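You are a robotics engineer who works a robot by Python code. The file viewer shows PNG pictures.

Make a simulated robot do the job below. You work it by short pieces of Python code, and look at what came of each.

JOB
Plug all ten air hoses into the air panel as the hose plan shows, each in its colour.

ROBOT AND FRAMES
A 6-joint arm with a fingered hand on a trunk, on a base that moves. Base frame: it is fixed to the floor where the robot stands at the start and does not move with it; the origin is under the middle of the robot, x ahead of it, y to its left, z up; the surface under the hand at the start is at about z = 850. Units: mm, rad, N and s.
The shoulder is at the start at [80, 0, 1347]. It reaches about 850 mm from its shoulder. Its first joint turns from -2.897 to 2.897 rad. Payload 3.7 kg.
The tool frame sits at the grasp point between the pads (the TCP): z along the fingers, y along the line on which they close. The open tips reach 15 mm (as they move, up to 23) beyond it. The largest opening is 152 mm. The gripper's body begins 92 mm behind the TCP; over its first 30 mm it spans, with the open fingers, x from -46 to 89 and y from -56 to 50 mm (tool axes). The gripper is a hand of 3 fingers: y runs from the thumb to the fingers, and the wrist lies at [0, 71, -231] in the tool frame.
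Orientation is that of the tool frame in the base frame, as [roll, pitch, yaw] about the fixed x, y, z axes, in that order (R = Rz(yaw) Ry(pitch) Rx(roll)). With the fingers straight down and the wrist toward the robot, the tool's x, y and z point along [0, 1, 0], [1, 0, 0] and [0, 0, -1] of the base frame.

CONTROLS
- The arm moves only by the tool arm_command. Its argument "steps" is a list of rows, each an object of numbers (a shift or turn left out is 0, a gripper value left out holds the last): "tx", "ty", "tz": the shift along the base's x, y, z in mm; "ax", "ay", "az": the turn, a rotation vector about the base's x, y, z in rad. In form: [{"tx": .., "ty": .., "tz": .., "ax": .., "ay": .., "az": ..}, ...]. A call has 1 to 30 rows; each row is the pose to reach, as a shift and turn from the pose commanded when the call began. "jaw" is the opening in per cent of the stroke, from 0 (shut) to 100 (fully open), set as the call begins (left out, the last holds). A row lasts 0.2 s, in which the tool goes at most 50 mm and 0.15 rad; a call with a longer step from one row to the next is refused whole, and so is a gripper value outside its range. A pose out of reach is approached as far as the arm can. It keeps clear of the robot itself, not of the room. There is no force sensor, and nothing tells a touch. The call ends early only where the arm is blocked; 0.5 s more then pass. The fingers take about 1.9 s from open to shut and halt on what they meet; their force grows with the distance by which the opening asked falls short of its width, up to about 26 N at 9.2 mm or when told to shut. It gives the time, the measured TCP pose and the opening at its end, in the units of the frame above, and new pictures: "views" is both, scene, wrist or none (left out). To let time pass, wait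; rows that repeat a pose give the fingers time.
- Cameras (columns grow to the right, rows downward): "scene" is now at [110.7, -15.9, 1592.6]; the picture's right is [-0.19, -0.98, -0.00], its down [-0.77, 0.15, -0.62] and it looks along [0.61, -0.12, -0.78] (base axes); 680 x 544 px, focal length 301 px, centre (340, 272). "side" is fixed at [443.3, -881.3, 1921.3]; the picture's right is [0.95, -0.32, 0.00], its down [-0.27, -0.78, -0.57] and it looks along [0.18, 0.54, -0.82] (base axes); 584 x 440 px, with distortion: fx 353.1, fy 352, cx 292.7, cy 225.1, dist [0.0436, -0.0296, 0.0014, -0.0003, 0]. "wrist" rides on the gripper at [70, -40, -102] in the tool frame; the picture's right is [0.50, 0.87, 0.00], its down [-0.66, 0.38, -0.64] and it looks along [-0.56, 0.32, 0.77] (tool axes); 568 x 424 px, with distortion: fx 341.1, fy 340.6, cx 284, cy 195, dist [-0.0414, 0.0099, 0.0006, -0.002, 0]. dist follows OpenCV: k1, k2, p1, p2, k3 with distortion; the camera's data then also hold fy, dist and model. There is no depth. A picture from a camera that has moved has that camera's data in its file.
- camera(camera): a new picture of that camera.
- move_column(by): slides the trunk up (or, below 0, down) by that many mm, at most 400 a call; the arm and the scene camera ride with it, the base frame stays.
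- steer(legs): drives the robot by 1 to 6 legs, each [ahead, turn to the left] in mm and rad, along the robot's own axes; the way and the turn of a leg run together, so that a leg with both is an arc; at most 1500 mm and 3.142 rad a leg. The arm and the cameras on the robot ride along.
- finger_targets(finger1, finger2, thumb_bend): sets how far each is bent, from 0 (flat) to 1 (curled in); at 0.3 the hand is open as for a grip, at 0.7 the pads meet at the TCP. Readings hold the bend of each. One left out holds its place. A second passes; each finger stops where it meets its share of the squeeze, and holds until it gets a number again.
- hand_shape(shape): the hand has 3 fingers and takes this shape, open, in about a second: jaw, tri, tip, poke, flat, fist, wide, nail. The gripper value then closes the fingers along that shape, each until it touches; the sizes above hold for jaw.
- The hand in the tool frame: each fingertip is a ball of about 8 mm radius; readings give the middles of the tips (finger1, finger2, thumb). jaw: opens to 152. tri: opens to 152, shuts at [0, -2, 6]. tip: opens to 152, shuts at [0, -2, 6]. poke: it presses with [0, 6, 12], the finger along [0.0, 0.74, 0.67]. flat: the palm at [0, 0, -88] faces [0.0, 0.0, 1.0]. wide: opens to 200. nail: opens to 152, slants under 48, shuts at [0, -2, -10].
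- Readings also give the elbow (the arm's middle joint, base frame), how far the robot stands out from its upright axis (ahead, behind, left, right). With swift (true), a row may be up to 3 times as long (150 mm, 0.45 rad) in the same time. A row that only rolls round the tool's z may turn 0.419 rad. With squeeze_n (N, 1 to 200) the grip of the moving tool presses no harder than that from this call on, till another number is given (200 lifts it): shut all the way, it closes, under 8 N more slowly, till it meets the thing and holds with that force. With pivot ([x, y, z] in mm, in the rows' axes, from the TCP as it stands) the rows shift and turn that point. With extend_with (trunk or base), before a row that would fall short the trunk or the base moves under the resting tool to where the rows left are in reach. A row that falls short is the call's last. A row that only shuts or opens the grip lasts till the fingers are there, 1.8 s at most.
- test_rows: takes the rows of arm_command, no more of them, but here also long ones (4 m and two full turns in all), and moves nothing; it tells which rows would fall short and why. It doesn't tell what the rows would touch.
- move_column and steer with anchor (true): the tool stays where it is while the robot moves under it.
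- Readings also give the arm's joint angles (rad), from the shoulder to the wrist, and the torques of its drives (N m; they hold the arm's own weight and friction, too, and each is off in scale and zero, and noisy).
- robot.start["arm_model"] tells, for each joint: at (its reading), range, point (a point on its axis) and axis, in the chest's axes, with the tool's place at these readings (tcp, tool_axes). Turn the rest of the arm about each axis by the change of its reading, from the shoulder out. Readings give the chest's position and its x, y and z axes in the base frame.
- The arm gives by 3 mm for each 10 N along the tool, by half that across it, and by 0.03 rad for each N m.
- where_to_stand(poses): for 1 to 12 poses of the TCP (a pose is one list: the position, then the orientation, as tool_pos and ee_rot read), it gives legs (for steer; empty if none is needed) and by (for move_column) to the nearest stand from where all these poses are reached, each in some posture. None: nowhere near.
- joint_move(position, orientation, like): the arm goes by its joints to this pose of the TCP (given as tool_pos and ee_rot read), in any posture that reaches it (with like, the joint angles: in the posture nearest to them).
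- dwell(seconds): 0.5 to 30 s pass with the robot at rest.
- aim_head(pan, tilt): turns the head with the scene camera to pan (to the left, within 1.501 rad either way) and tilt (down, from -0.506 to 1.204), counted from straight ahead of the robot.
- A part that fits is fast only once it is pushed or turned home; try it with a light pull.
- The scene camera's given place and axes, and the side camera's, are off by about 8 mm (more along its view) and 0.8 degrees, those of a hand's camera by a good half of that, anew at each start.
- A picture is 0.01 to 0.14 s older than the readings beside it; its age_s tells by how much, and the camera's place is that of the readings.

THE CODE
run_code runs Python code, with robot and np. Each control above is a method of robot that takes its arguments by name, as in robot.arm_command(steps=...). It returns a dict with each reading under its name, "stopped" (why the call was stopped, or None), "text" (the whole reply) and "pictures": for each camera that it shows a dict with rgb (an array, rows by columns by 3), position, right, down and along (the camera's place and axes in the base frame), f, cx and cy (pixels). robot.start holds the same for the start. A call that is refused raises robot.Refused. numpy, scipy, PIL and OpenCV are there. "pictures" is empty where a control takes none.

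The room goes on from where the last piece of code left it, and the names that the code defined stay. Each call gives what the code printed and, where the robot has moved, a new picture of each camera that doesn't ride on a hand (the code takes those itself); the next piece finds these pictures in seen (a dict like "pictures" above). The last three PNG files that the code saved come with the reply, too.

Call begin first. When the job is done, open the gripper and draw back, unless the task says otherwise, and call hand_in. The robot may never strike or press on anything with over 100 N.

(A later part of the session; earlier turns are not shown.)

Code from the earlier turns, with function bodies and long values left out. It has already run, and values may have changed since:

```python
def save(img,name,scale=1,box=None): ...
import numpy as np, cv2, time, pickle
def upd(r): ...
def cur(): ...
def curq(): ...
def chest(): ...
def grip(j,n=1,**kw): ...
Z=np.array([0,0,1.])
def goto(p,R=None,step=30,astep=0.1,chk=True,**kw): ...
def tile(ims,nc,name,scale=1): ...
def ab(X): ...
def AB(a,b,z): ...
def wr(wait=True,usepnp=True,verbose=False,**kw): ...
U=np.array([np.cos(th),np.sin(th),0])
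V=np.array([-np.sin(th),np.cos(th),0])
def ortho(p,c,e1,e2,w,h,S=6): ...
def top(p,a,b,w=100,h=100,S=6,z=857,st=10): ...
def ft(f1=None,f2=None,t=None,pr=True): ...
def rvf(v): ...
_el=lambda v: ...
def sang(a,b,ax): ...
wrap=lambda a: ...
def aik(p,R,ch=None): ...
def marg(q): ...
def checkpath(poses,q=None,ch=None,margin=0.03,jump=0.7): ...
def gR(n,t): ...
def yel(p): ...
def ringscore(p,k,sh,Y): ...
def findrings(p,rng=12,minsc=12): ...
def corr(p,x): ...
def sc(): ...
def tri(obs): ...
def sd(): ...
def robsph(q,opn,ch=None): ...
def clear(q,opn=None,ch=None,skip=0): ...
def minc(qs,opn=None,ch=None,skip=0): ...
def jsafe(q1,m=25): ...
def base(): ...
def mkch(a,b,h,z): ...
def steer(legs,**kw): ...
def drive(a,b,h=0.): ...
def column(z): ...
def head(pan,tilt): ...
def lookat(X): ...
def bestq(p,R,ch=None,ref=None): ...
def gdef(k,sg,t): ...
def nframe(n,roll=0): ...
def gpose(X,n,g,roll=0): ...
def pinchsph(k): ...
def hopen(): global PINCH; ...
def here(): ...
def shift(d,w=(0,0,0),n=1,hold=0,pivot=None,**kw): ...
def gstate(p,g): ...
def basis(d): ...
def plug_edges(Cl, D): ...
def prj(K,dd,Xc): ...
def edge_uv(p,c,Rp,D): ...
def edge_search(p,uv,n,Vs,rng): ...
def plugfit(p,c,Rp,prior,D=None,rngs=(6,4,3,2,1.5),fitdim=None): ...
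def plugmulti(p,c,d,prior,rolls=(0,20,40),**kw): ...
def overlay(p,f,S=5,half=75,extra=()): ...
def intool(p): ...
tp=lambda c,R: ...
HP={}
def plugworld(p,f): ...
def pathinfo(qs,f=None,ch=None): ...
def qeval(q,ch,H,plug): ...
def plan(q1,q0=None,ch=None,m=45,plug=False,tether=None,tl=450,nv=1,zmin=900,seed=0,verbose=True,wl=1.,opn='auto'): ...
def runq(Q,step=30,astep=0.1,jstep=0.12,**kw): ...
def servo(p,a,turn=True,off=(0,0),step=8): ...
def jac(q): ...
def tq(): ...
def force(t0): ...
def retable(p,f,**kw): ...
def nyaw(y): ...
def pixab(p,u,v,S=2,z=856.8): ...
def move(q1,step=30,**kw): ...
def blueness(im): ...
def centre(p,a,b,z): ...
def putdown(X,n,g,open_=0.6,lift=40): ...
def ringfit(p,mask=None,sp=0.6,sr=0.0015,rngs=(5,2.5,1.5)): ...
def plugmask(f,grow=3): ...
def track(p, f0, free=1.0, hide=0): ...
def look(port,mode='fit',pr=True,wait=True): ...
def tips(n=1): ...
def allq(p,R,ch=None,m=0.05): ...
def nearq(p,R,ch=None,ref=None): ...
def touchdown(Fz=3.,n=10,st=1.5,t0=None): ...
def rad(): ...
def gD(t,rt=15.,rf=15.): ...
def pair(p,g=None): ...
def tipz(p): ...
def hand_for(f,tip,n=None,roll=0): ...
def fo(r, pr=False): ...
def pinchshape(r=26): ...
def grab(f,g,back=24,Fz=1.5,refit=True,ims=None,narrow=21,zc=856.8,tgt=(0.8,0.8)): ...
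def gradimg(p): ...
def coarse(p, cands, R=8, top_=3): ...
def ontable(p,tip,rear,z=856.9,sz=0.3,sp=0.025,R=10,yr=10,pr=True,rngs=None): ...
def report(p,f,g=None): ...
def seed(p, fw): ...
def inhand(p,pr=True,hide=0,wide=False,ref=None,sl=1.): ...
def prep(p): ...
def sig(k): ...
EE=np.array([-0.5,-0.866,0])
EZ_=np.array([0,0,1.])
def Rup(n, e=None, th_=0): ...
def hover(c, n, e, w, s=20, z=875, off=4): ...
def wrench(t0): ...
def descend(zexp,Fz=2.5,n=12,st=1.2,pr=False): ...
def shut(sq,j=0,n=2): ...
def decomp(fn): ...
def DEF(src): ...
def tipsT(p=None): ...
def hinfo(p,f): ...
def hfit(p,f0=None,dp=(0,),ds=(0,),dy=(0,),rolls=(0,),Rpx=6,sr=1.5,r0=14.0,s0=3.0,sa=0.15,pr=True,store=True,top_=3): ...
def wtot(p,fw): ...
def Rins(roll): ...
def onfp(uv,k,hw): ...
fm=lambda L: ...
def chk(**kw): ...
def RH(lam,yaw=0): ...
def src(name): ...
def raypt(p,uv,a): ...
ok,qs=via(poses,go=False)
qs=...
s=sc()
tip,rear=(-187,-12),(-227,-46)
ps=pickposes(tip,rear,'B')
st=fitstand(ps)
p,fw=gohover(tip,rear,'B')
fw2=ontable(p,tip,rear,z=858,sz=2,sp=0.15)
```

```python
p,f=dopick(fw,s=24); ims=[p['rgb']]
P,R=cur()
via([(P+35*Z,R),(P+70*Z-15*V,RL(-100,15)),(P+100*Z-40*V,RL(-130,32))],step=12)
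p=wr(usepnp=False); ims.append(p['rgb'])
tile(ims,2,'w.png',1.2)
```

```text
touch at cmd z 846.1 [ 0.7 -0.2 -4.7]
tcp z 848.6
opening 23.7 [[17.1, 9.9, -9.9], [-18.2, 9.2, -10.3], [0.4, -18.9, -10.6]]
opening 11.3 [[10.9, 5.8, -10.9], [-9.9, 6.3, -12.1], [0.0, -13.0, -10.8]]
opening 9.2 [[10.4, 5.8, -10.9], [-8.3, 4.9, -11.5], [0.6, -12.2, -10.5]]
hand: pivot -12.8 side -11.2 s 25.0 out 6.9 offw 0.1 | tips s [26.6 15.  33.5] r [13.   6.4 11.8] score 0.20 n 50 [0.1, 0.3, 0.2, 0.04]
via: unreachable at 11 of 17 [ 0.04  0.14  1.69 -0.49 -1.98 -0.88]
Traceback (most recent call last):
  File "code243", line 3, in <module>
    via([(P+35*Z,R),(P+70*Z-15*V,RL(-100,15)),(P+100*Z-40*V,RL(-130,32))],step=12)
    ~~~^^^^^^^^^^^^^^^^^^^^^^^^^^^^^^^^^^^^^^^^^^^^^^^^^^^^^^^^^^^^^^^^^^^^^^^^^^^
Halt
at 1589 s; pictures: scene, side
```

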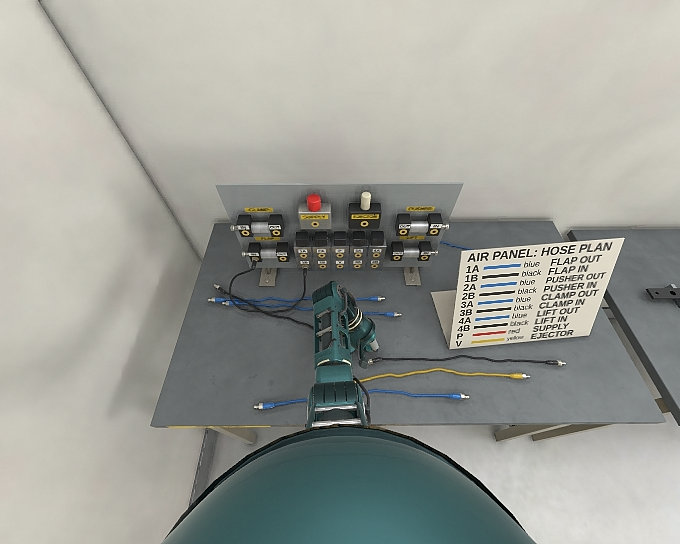

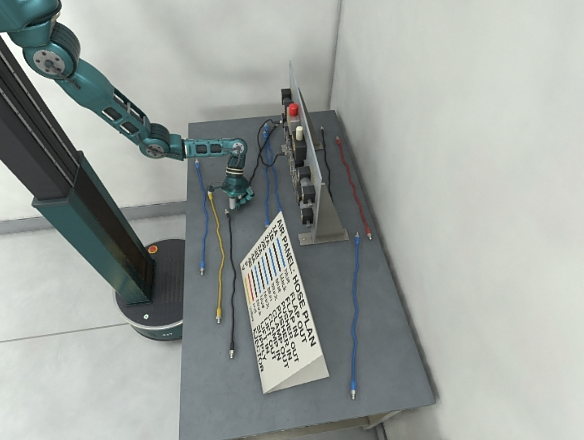

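```python
p=wr(usepnp=False); save(p['rgb'],'w.png',4,(150,110,420,320))
```

```text
at 1590 s; pictures: scene, side, w.png
```

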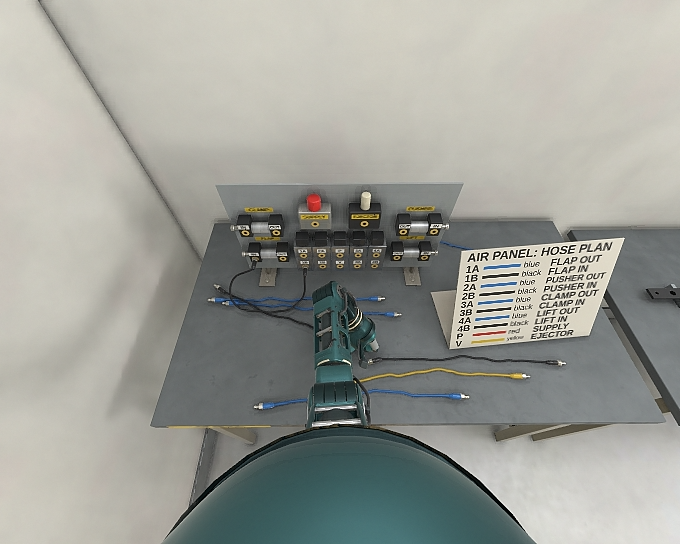

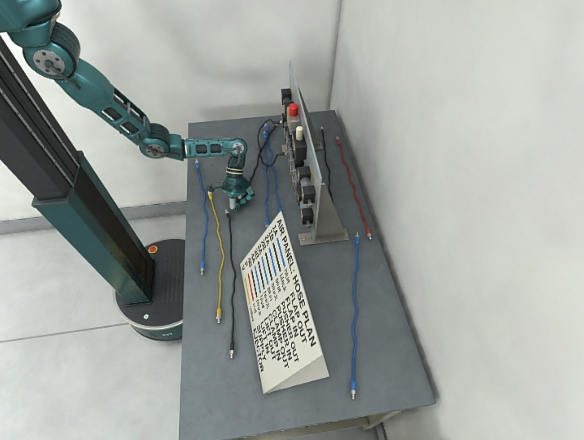

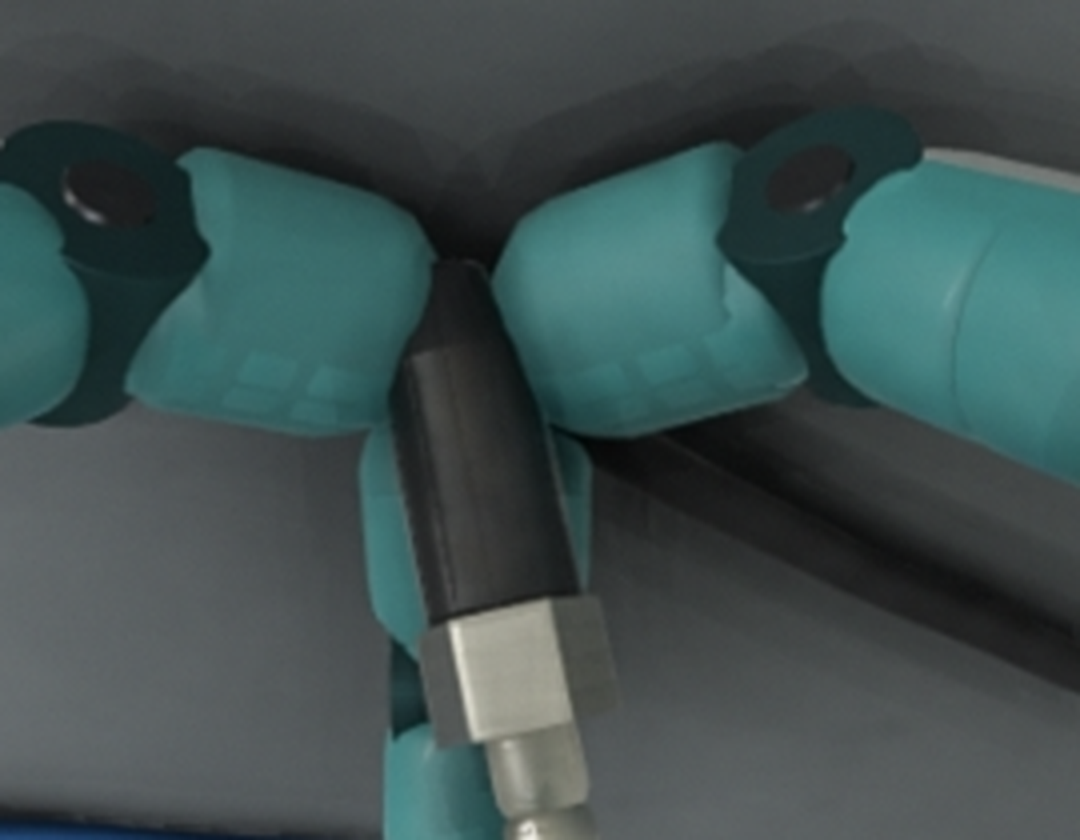

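```python
P,R=cur()
poses=[(AB(-220,-55,885),RL(-82,5)),(AB(-240,-120,930),RL(-85,25,30)),(AB(-290,-230,935),RL(-100,30,50)),(AB(-310,-330,915),RL(-110,35,80))]
ok,qs=via(poses,go=False); print(ok,[minc([q],10) for q in qs[::4]],np.round(qs[-1],2))
if ok and minc(qs[8:],10)[0]>15:
    via(poses,step=14)
p=wr(usepnp=False); save(p['rgb'],'w.png',1.5)
```

```text
Traceback (most recent call last):
  File "code245", line 3, in <module>
    ok,qs=via(poses,go=False); print(ok,[minc([q],10) for q in qs[::4]],np.round(qs[-1],2))
          ~~~^^^^^^^^^^^^^^^^
TypeError: unsupported operand type(s) for *: 'NoneType' and 'float'
at 1590 s; pictures: none, as the robot has not moved
```

```python
DEF('''
def via(poses,step=20,astep=0.08,go=True,ch=None,q0=None,start=None,pr=True):
    p0,R0=start or cur(); L=[]
    for P,R in poses: L+=line(p0,R0,P,R,step,astep); p0,R0=P,R
    ok,qs=checkpath(L,q0,ch) if (ch is not None or q0 is not None) else checkpath(L)
    if not ok and pr: print('via: unreachable at',len(qs),'of',len(L),np.round(qs[-1],2) if len(qs) and qs[-1] is not None else None)
    qs=[q for q in qs if q is not None]
    if not go: return ok,qs
    if not ok: raise Halt()
    follow(L)
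''')
for y3,l3,az3 in ((-110,35,80),(-110,30,40),(-110,35,0),(-110,35,-30),(-90,25,40),(-90,20,0)):
    poses=[(AB(-220,-55,885),RL(-82,5)),(AB(-240,-120,930),RL(-85,25,0)),(AB(-290,-230,935),RL((y3-90)/2,30,az3/2)),(AB(-310,-330,915),RL(y3,l3,az3))]
    ok,qs=via(poses,go=False); print(y3,l3,az3,ok,minc(qs[8:],10),min(qm(q) for q in qs))
```

```text
via: unreachable at 20 of 20 None
-110 35 80 False (np.float64(48.79302032723592), 'table') 0.17657116939828896
-110 30 40 True (np.float64(44.77839913380558), 'table') 0.20613041685800293
-110 35 0 True (np.float64(45.78702648670867), 'table') 0.20613041685800293
-110 35 -30 True (np.float64(46.61949560280959), 'table') 0.20613041685800293
-90 25 40 True (np.float64(45.773622738464496), 'table') 0.20613041685800293
-90 20 0 True (np.float64(48.29087713998433), 'table') 0.20613041685800293
at 1590 s; pictures: none, as the robot has not moved
```

```python
y3,l3,az3=-110,30,40
poses=[(AB(-220,-55,885),RL(-82,5)),(AB(-240,-120,930),RL(-85,25,0)),(AB(-290,-230,935),RL((y3-90)/2,30,az3/2)),(AB(-310,-330,915),RL(y3,l3,az3))]
via(poses,step=14)
p=wr(usepnp=False); save(p['rgb'],'w.png',1.5)
s=sc(); save(top(s,-180,-50,900,480,1.5,z=855,st=50),'s.png',1)
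```

```text
at 1597 s; pictures: scene, side, w.png, s.png
```

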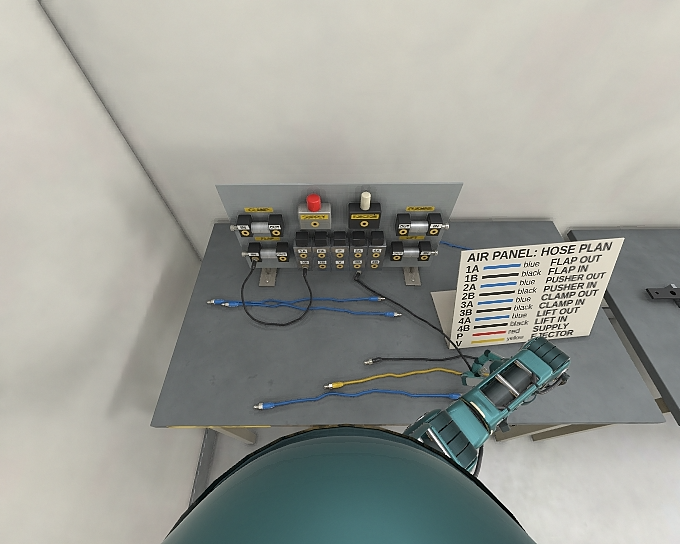

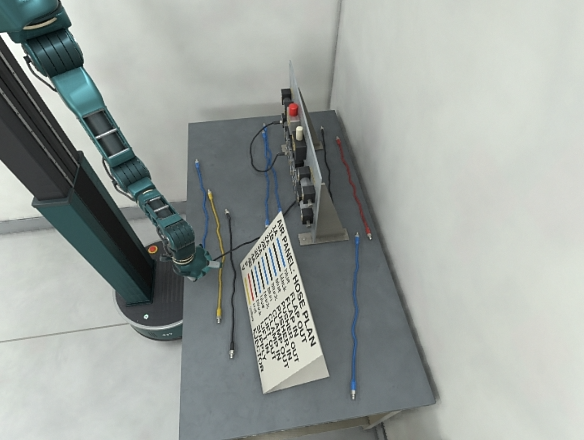

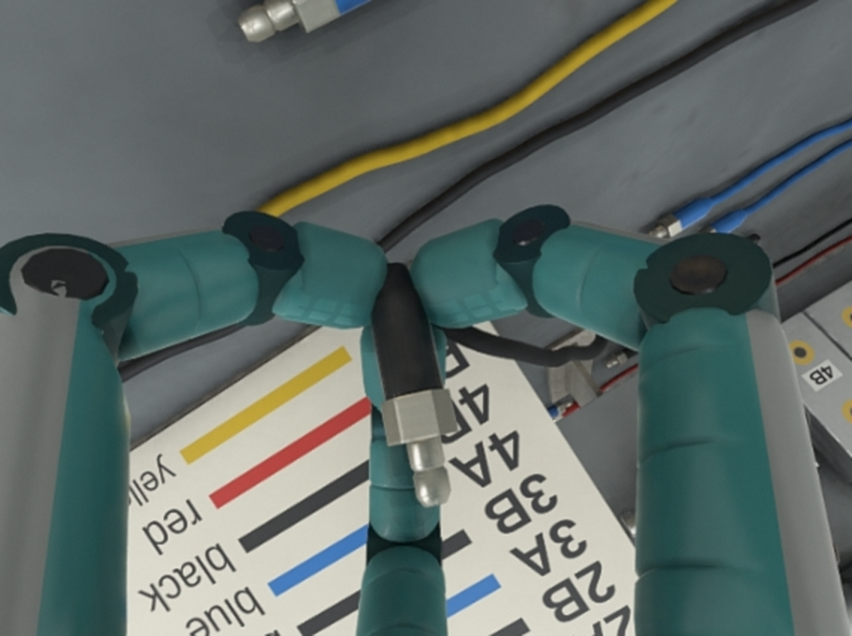

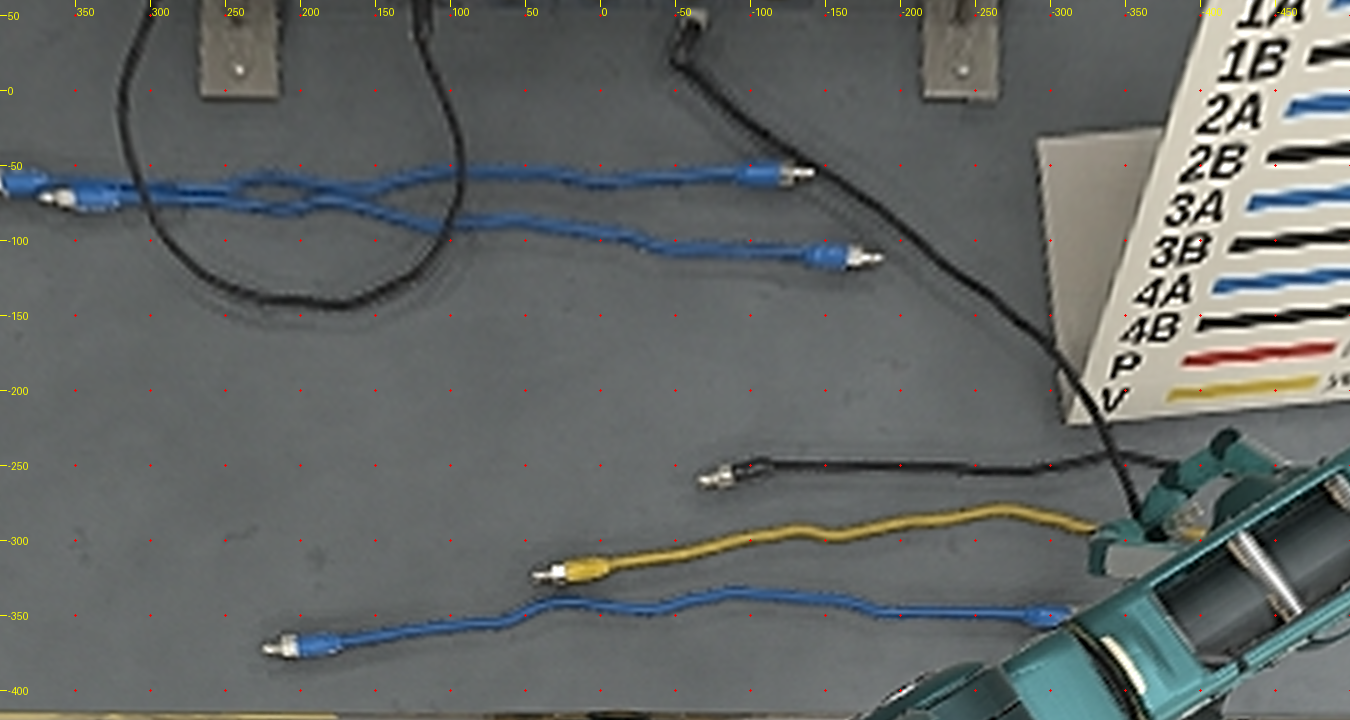

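```python
poses=[(AB(-325,-200,925),RL(-130,35,10)),(AB(-325,-50,925),RL(-155,42,0)),(AB(-315,120,925),RL(180,42,0)),(AB(-295,260,920),RL(160,35,-10)),(AB(-270,370,895),RL(145,30,-45))]
for a in (-662,-700,-740,-780):
    ch=mkch(a,0,0,1468); q0=bestq(*cur(),ch)
    if q0 is None: print(a,'start none'); continue
    ok,qs=via(poses,go=False,ch=ch,q0=q0); print(a,ok,minc(qs,10,ch),min(qm(q) for q in qs))
```

```text
-662 True (np.float64(24.99381641716957), 'table') -0.0581256994075221
-700 True (np.float64(24.991487447798704), 'table') 0.056938707374861064
via: unreachable at 38 of 38 None
-740 False (np.float64(29.27637287294442), 'table') 0.13619506125704742
via: unreachable at 37 of 38 None
-780 False (np.float64(33.56052141807311), 'table') 0.1457890621161216
at 1597 s; pictures: none, as the robot has not moved
```

```python
toa(-705)
via(poses,step=16)
p=wr(usepnp=False); save(p['rgb'],'w.png',1.5)
s=sc(); save(top(s,-180,50,900,480,1.5,z=855,st=50),'s.png',1)
```

```text
at 1610 s; pictures: scene, side, w.png, s.png
```

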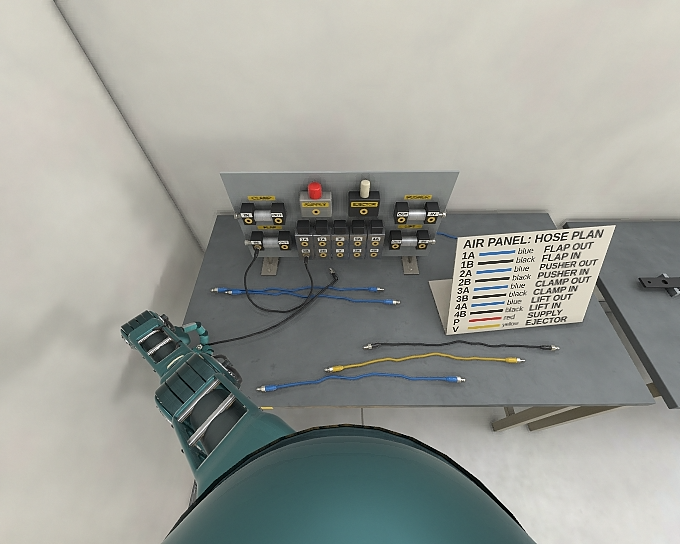

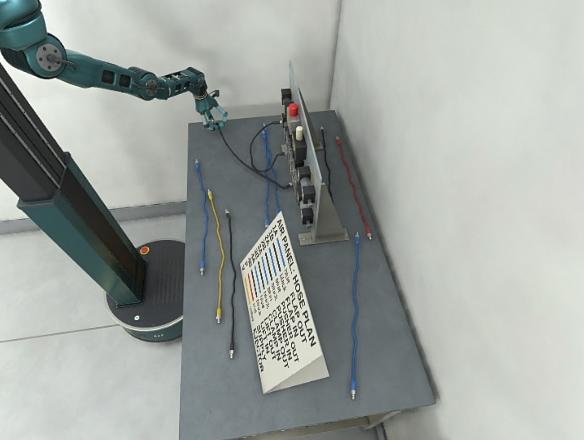

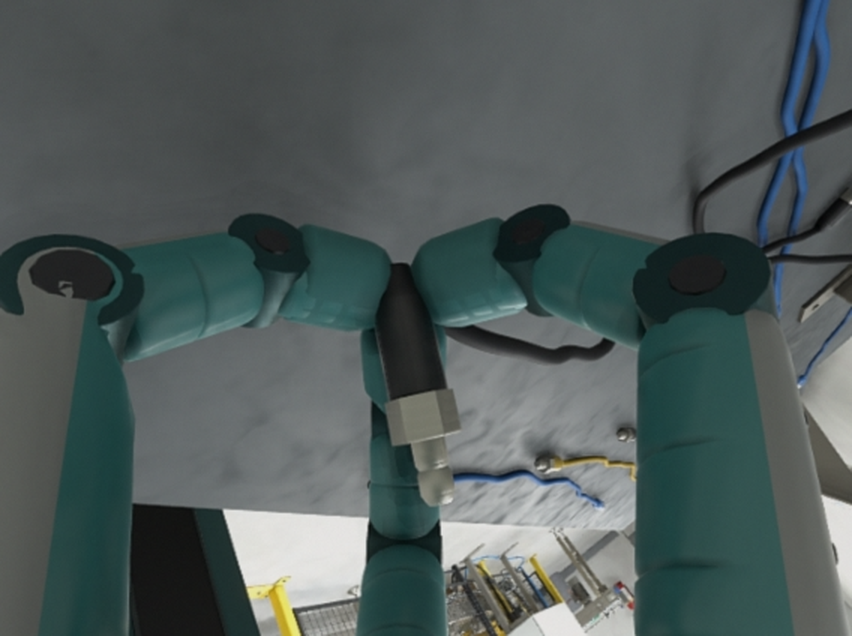

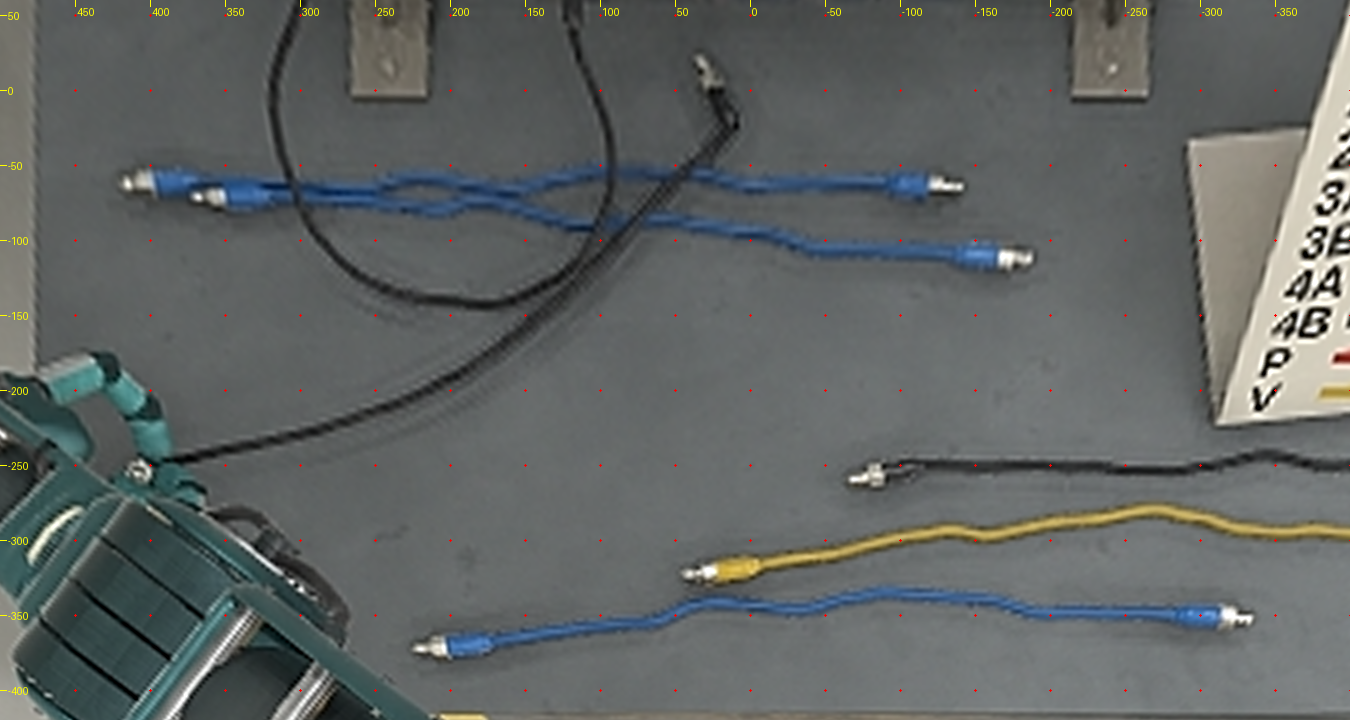

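```python
P,R=cur(); print(support(-R.T@Z))
goto(AB(-265,360,869),R,step=6,hold=1)
shut(4,n=2); grip(30); upd(robot.dwell(seconds=0.6))
ims=[wr(usepnp=False)['rgb']]
shift(-15*(R@EZ_)+10*Z,n=3); shift(25*Z,n=3,hold=1)
p=wr(usepnp=False); ims.append(p['rgb'])
tile(ims,2,'w.png',1.2)
save(top(p,-265,370,200,160,4,z=856.9,st=10),'t.png',1)
```

```text
(np.float64(9.017267868829284), 9)
unreachable at 2 of 5 [-0.916  0.746  0.472  0.14  -0.983  1.92 ]
Traceback (most recent call last):
  File "code250", line 2, in <module>
    goto(AB(-265,360,869),R,step=6,hold=1)
    ~~~~^^^^^^^^^^^^^^^^^^^^^^^^^^^^^^^^^^
Halt
at 1610 s; pictures: none, as the robot has not moved
```

```python
upd(robot.move_column(by=-50.0,anchor=True)); print(base(),ab(cur()[0]))
P,R=cur(); goto(AB(-268,360,869),R,step=6,hold=1)
shut(4,n=2); grip(30); upd(robot.dwell(seconds=0.6))
ims=[wr(usepnp=False)['rgb']]
shift(-15*(R@EZ_)+10*Z,n=3); shift(25*Z,n=3,hold=1)
p=wr(usepnp=False); ims.append(p['rgb'])
tile(ims,2,'w.png',1.2)
save(top(p,-265,370,200,160,4,z=856.9,st=10),'t.png',1)
```

```text
(np.float64(-705.8964895265906), np.float64(0.7379240625221102), np.float64(-0.005739945143852232), np.float64(1420.6)) [-266.681  369.03   892.5  ]
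opening 6.4 [[10.4, 6.0, -8.6], [-9.0, 5.5, -10.8], [0.0, -10.4, -9.4]]
at 1618 s; pictures: scene, side, w.png, t.png
```

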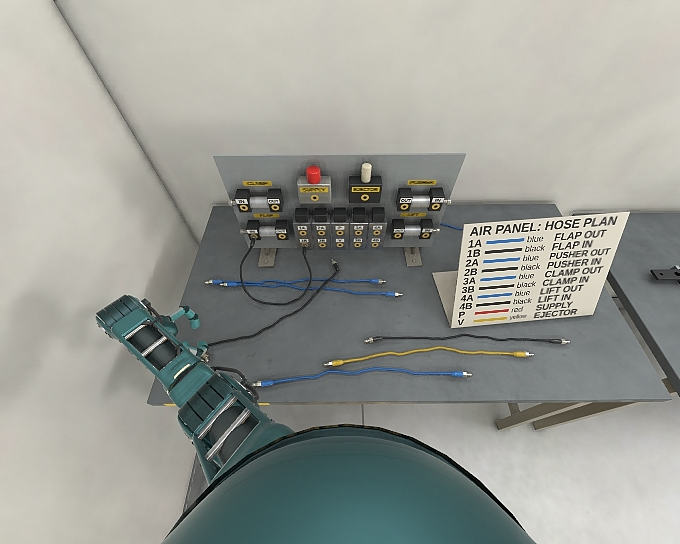

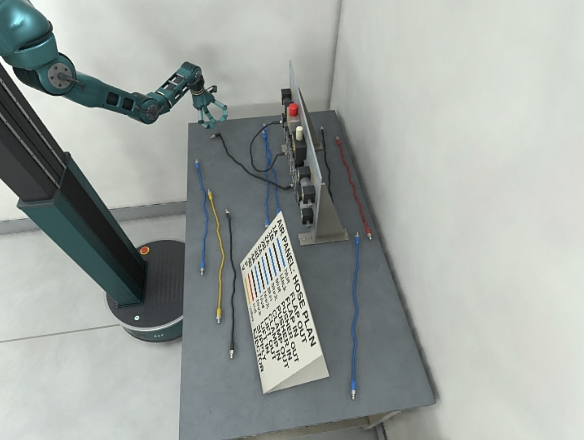

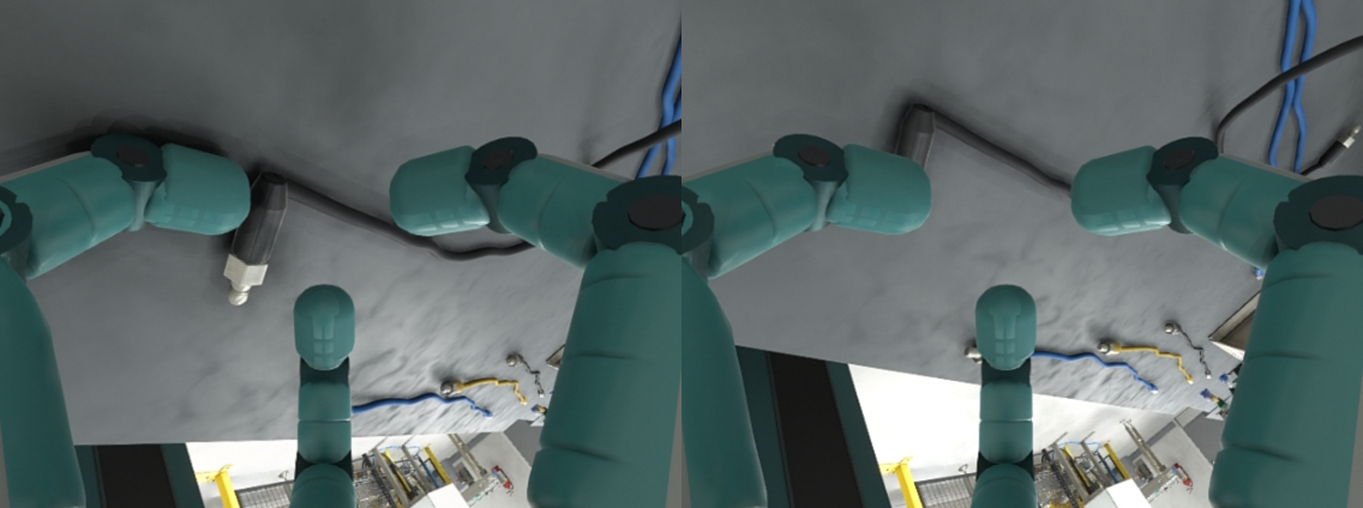

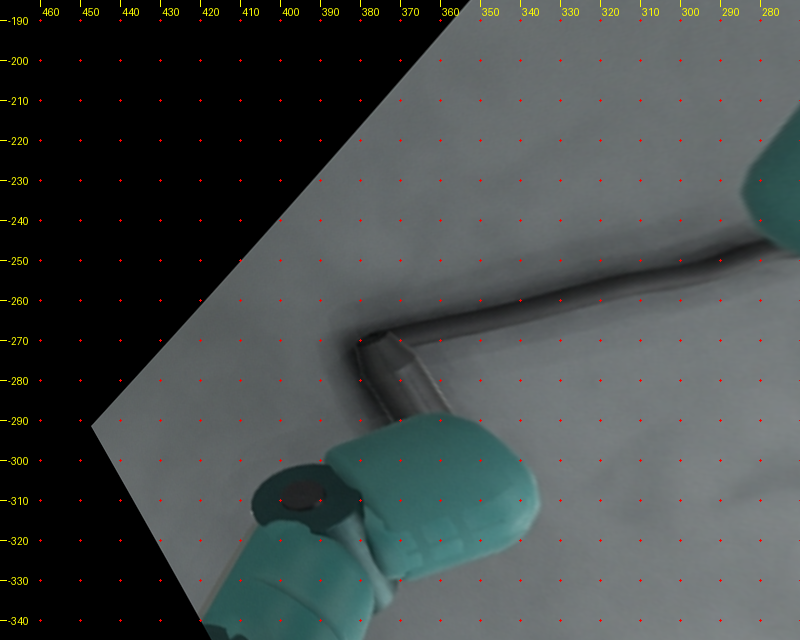

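```python
shape('nail',24)
tip,rear=(-315,349),(-270,377)
ps=pickposes(tip,rear,'B'); st=fitstand(ps); print(standscore(ps,chest()))
if standscore(ps,chest())<0.05: setstand(*st)
p,fw=gohover(tip,rear,'B'); ims=[fw['ov']]
if fw['score']>0.5:
    p,f=dopick(fw,s=21.5); ims.append(p['rgb'][110:310,180:380].repeat(3,0).repeat(3,1))
tile(ims,2,'w.png',1)
```

```text
stand [-706.    1. 1421.] margin 0.21
0.20433807910865465
plan ok True min clr 41 len 39 zmax 927 
table plug c [-302.7  356.6  856.9] yaw -149.0 pitch 2.0 score 0.78 n 62 [0.95, 0.55, 0.93, 0.43]
touch at cmd z 847.3 [-0.3  0.6 -3.8]
tcp z 848.8
opening 18.4 [[19.1, 10.8, -11.0], [-6.9, 4.4, -10.1], [0.4, -20.5, -9.7]]
opening 12.0 [[18.5, 10.7, -9.1], [-3.8, 3.1, -9.8], [-0.4, -13.7, -10.8]]
opening 10.5 [[18.4, 11.2, -10.4], [-3.9, 2.0, -10.3], [-0.2, -11.1, -13.0]]
hand: pivot -2.4 side 7.9 s 18.9 out 2.4 offw 4.4 | tips s [15.1 14.  27.7] r [11.8 12.1 14.1] score 0.67 n 44 [0.73, 0.73, 0.66, 0.05]
at 1636 s; pictures: scene, side, w.png
```

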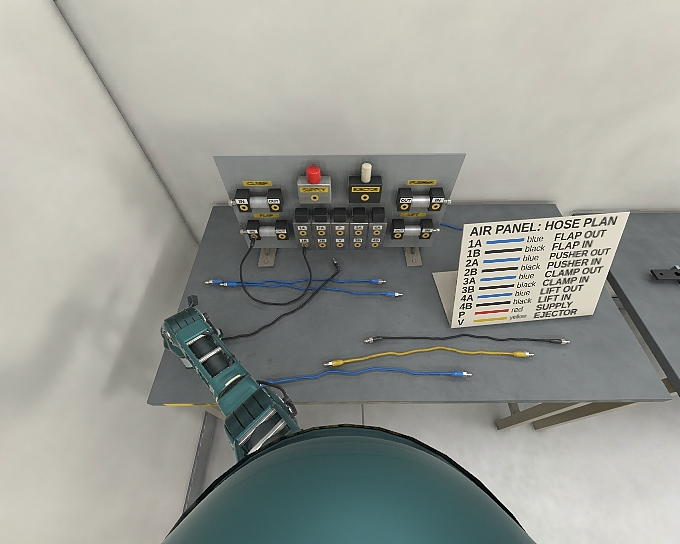

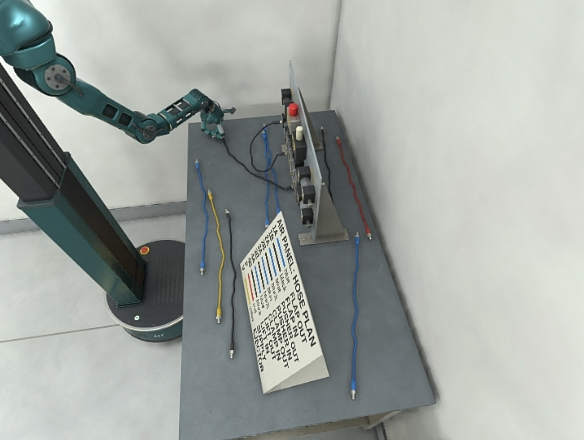

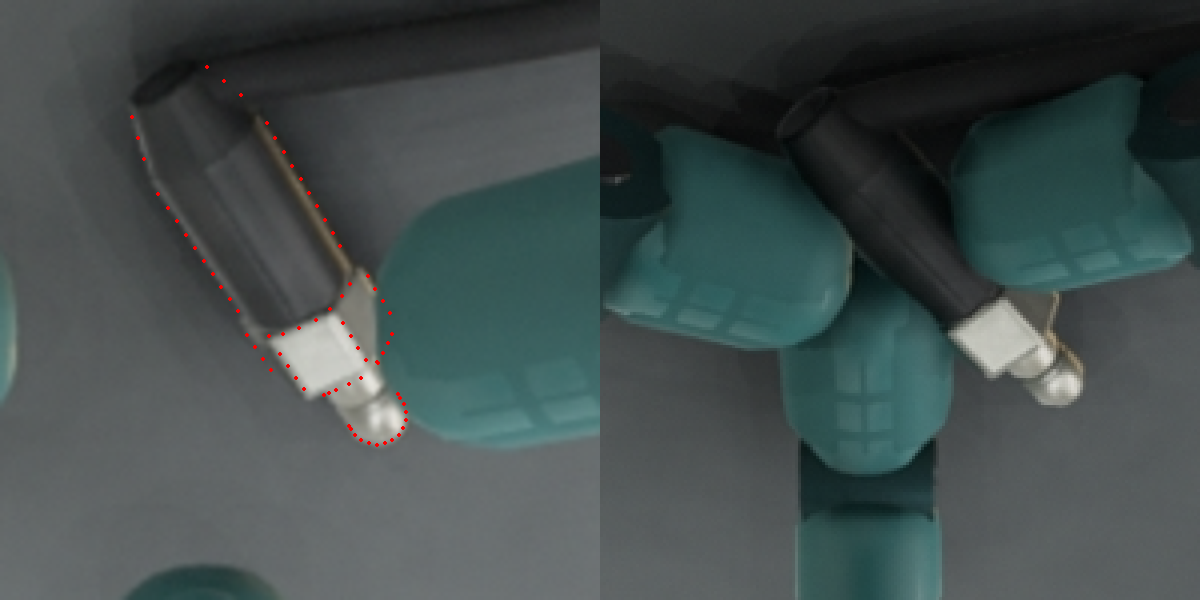

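```python
f=HP['f']; rr=f['c']-39*f['d']
print(curq())
turn(np.radians(-38)*Z,rr,n=10,hold=1); print(curq())
shift(-(cur()[0][2]-851)*Z,n=2,hold=1); shut(5,n=2); grip(24); upd(robot.dwell(seconds=0.5)); shift(31*Z,n=3,hold=1)
p=wr(usepnp=False); save(top(p,-280,370,160,140,5,z=856.9,st=10),'t.png',1)
```

```text
[-0.798  0.426  1.131  0.234 -0.887  2.779]
!! None [('out of reach, approached as far as the arm can', 'row 3 (row 3: joint 6 at its end (1 is at the shoulder); short by 2.0 mm and 0.052 rad)')]
Traceback (most recent call last):
  File "code253", line 3, in <module>
    turn(np.radians(-38)*Z,rr,n=10,hold=1); print(curq())
    ~~~~^^^^^^^^^^^^^^^^^^^^^^^^^^^^^^^^^^
Halt
at 1637 s; pictures: scene, side
```

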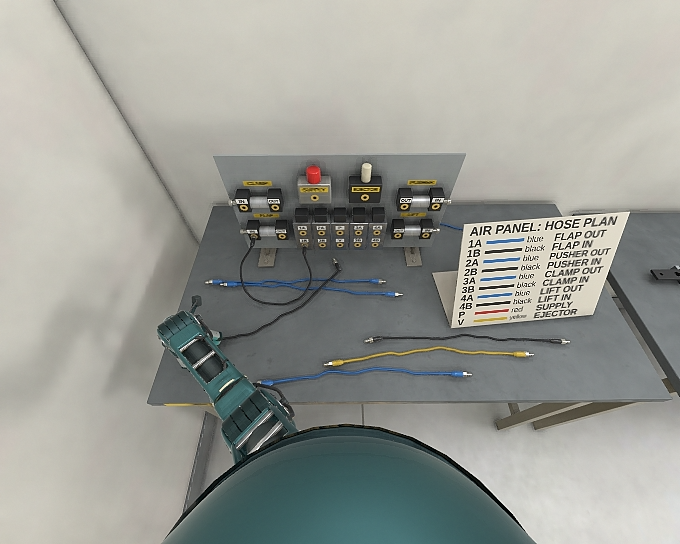

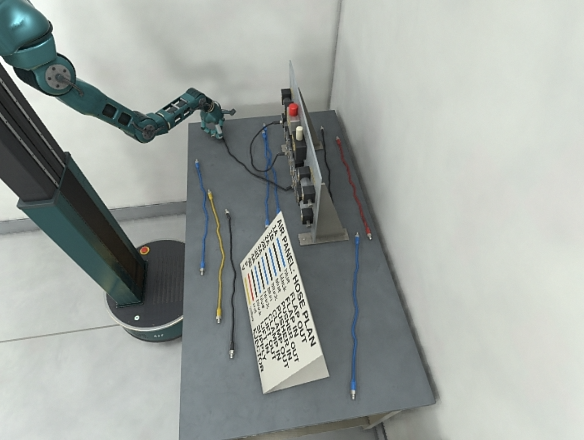

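```python
P,R=cur(); print(ab(P),np.degrees(np.arctan2((R@EE)@V,(R@EE)@U)))
for (a,b,y) in ((-250,330,-35),(-270,330,-30),(-270,300,-35),(-250,380,-20)):
    poses=[(P+50*Z,RL(100,8)),(AB(-290,340,990),RL(150,38,30)),(AB(-290,320,1020),RL(205,50,35)),(AB(-290,290,1000),RL(260,40,35)),(AB(a,b-50,930),RL(y-20,15,35)),(AB(a,b-10,875),RL(y,0)),(AB(a,b,851),RL(y,0))]
    ok,qs=via(poses,go=False); print(a,b,y,ok,minc(qs[3:-6],10),min(qm(q) for q in qs[3:]))
```

```text
[-285.875  374.782  854.9  ] 82.97723896024613
via: unreachable at 34 of 63 [-0.71  0.19  2.01  0.28 -2.    0.52]
-250 330 -35 False (np.float64(28.479101967055612), 'table') 0.0038413654294049415
via: unreachable at 34 of 64 [-0.71  0.19  2.01  0.28 -2.    0.52]
-270 330 -30 False (np.float64(28.479101967055612), 'table') 0.0038413654294049415
via: unreachable at 34 of 63 [-0.71  0.19  2.01  0.28 -2.    0.52]
-270 300 -35 False (np.float64(28.479101967055612), 'table') 0.0038413654294049415
via: unreachable at 34 of 66 [-0.71  0.19  2.01  0.28 -2.    0.52]
-250 380 -20 False (np.float64(28.479101967055612), 'table') 0.0038413654294049415
at 1637 s; pictures: none, as the robot has not moved
```

```python
goto(cur()[0]+60*Z,RL(95,5),step=10)
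column(1468)
for (a,b,y) in ((-250,330,-35),(-270,330,-30),(-270,300,-35),(-280,330,-15)):
    qa=[bestq(AB(a,b,z),RL(y,0)) for z in (900,875,848)]; print(a,b,y,[None if q is None else round(qm(q),2) for q in qa])
```

```text
-250 330 -35 [None, None, None]
-270 330 -30 [None, None, None]
-270 300 -35 [np.float64(0.15), None, None]
-280 330 -15 [np.float64(0.2), np.float64(0.06), None]
at 1640 s; pictures: scene, side
```

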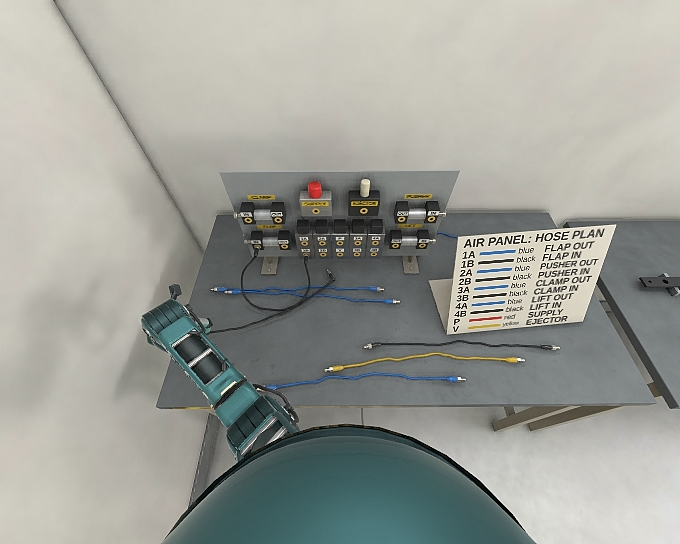

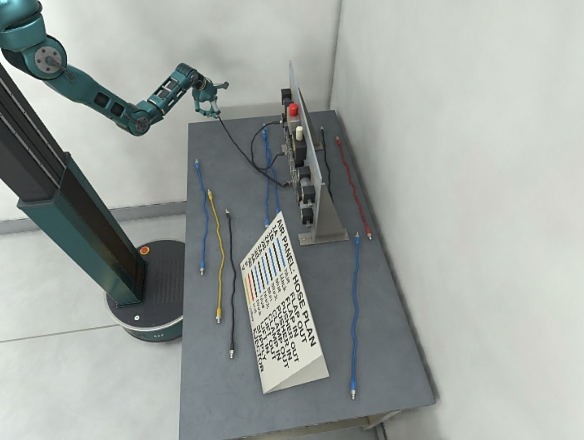

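```python
toa(-630,anchor=True)
a,b,y=-275,320,-30
qa=[bestq(AB(a,b,z),RL(y,0)) for z in (900,875,848)]; print([None if q is None else round(qm(q),2) for q in qa])
q1=bestq(AB(a,b-40,915),RL(y,5,35)); print(q1)
move(q1,zmin=990)
ims=[wr(usepnp=False)['rgb']]
via([(AB(a,b-10,875),RL(y,0)),(AB(a,b,858),RL(y,0))],step=8)
p=wr(usepnp=False); ims.append(p['rgb']); tile(ims,2,'w.png',1.2)
```

```text
[np.float64(0.18), np.float64(0.26), np.float64(0.13)]
[-0.98   0.301  1.389 -0.685 -1.883 -1.242]
plan ok True min clr 48 len 302 zmax 1040
at 1657 s; pictures: scene, side, w.png
```

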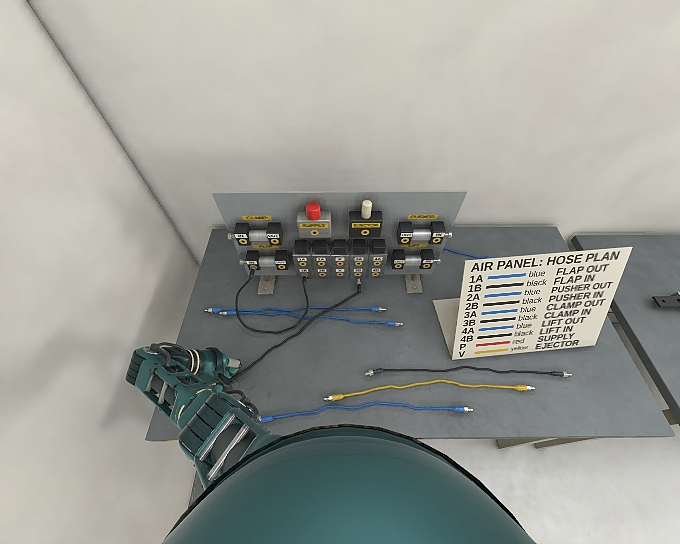

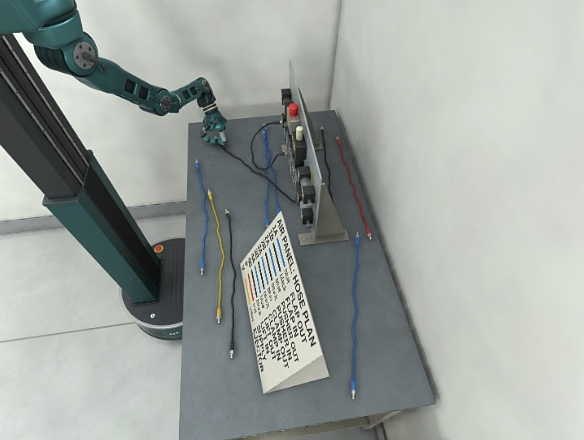

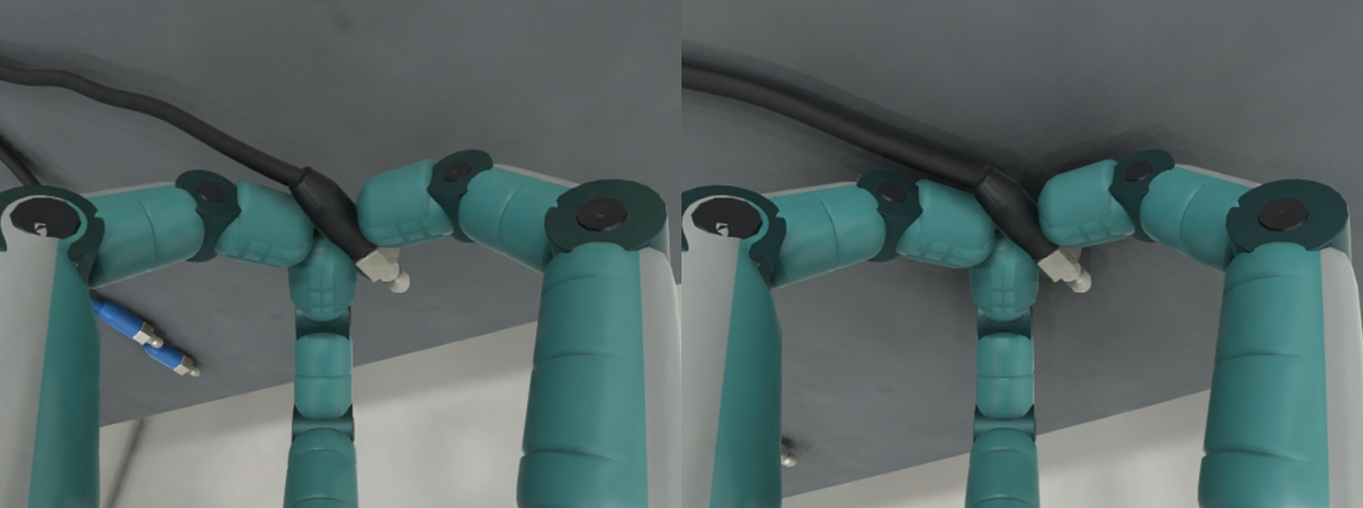

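```python
f=HP['f']; P,R=cur(); goto(P,RL(-8,0),step=8)
p=wr(usepnp=False); f=hfit(p,dp=(-4,0,4),ds=(-2,0,2),dy=(-4,0,4),r0=12.5,sr=2.5)
P,R=cur(); tipw=ab(P+R@tipP(f)); rearw=ab(P+R@(f['c']-39*f['d']))
shift(-(P[2]-850.5)*Z,n=2,hold=1); shut(5,n=2); grip(24); upd(robot.dwell(seconds=0.5)); shift(31*Z,n=3,hold=1)
p=wr(usepnp=False); fw=ontable(p,tipw,rearw); ims=[fw['ov']]; HP['g']='B'
if fw['score']>0.5:
    p,f=dopick(fw,s=24.5); ims.append(p['rgb'][110:310,180:380].repeat(3,0).repeat(3,1))
tile(ims,2,'w.png',1)
```

```text
hand: pivot -2.7 side 8.5 s 19.0 out 3.4 offw 4.5 | tips s [13.9 14.2 28.9] r [11.9 12.2 14.5] score 0.77 n 43 [0.89, 0.72, 0.66, 0.69]
opening 12.1 [[18.1, 10.5, -8.8], [-4.1, 2.0, -10.5], [-0.3, -14.7, -12.5]]
table plug c [-297.1  331.9  856.8] yaw 124.8 pitch 0.9 score 0.66 n 33 [0.0, 0.98, 0.77, 0.75]
touch at cmd z 846.1 [ 0.5  0.6 -4.4]
tcp z 848.5
opening 18.2 [[16.1, 9.4, -10.7], [-14.9, 9.6, -10.0], [0.1, -15.7, -10.4]]
opening 13.0 [[15.4, 9.1, -10.7], [-10.2, 5.1, -11.9], [-0.3, -12.8, -11.9]]
opening 10.0 [[15.4, 9.1, -10.7], [-8.0, 5.7, -10.9], [-0.7, -10.6, -12.5]]
hand: pivot -2.2 side 6.6 s 25.3 out 3.1 offw 3.5 | tips s [23.5 17.3 35.1] r [11.9 11.4 11.9] score 0.74 n 46 [0.82, 0.81, 0.6, 0.15]
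at 1674 s; pictures: scene, side, w.png
```

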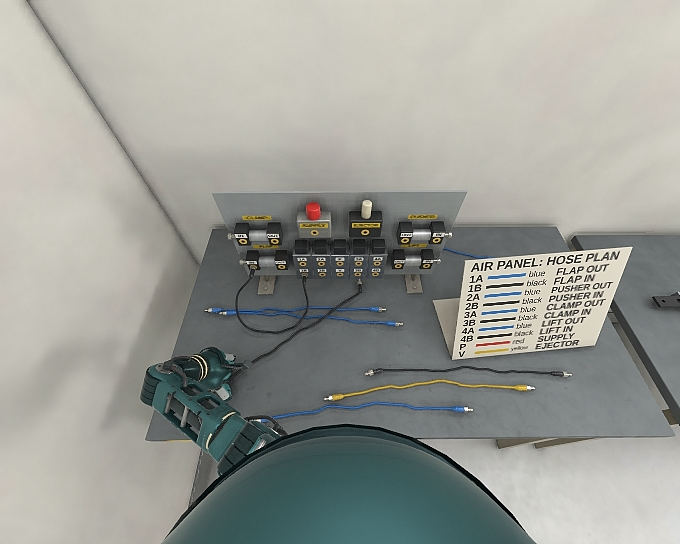

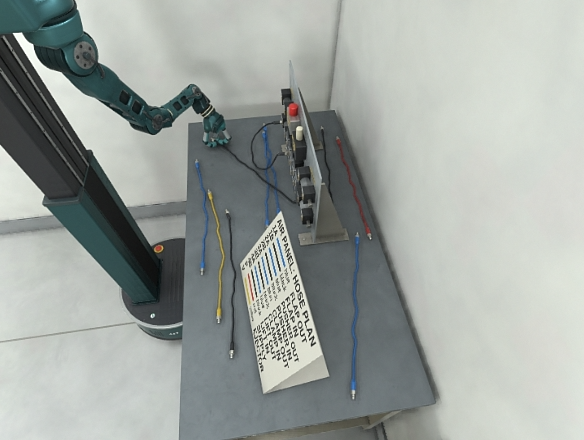

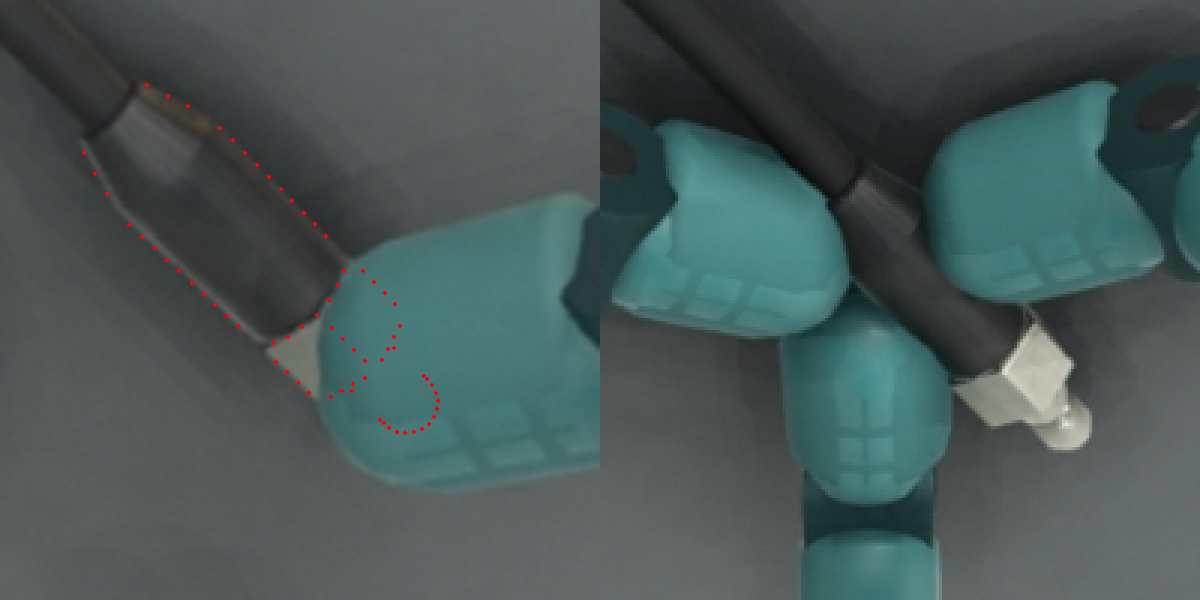

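```python
W=[(AB(-280,300,930),RL(-40,15,30)),(AB(-250,260,1080),RL(-100,55,25)),(AB(-200,260,1250),RH(75,20)),(AB(-190,280,1400),RH(90,20)),(AB(-190,320,1380),RH(90,20)),(AB(-170,230,1250),RH(75,15)),(AB(-140,130,1080),RH(58,5)),(AB(-120,60,960),RH(45,0))]
ok,qs=via(W,go=False); print(ok,minc(qs[5:],10),min(qm(q) for q in qs))
for P,R in W: print(bestq(P,R))
```

```text
via: unreachable at 13 of 73 [-1.03  0.22  1.61 -0.66 -1.99 -0.89]
False (np.float64(29.6058995576974), 'table') 0.018634519199528743
[-1.05   0.267  1.475 -0.691 -1.943 -0.976]
None
None
None
None
None
[-0.431  0.049  2.194 -0.11  -1.943  0.283]
[-0.188  0.082  1.79  -0.016 -1.787  0.178]
at 1674 s; pictures: none, as the robot has not moved
```

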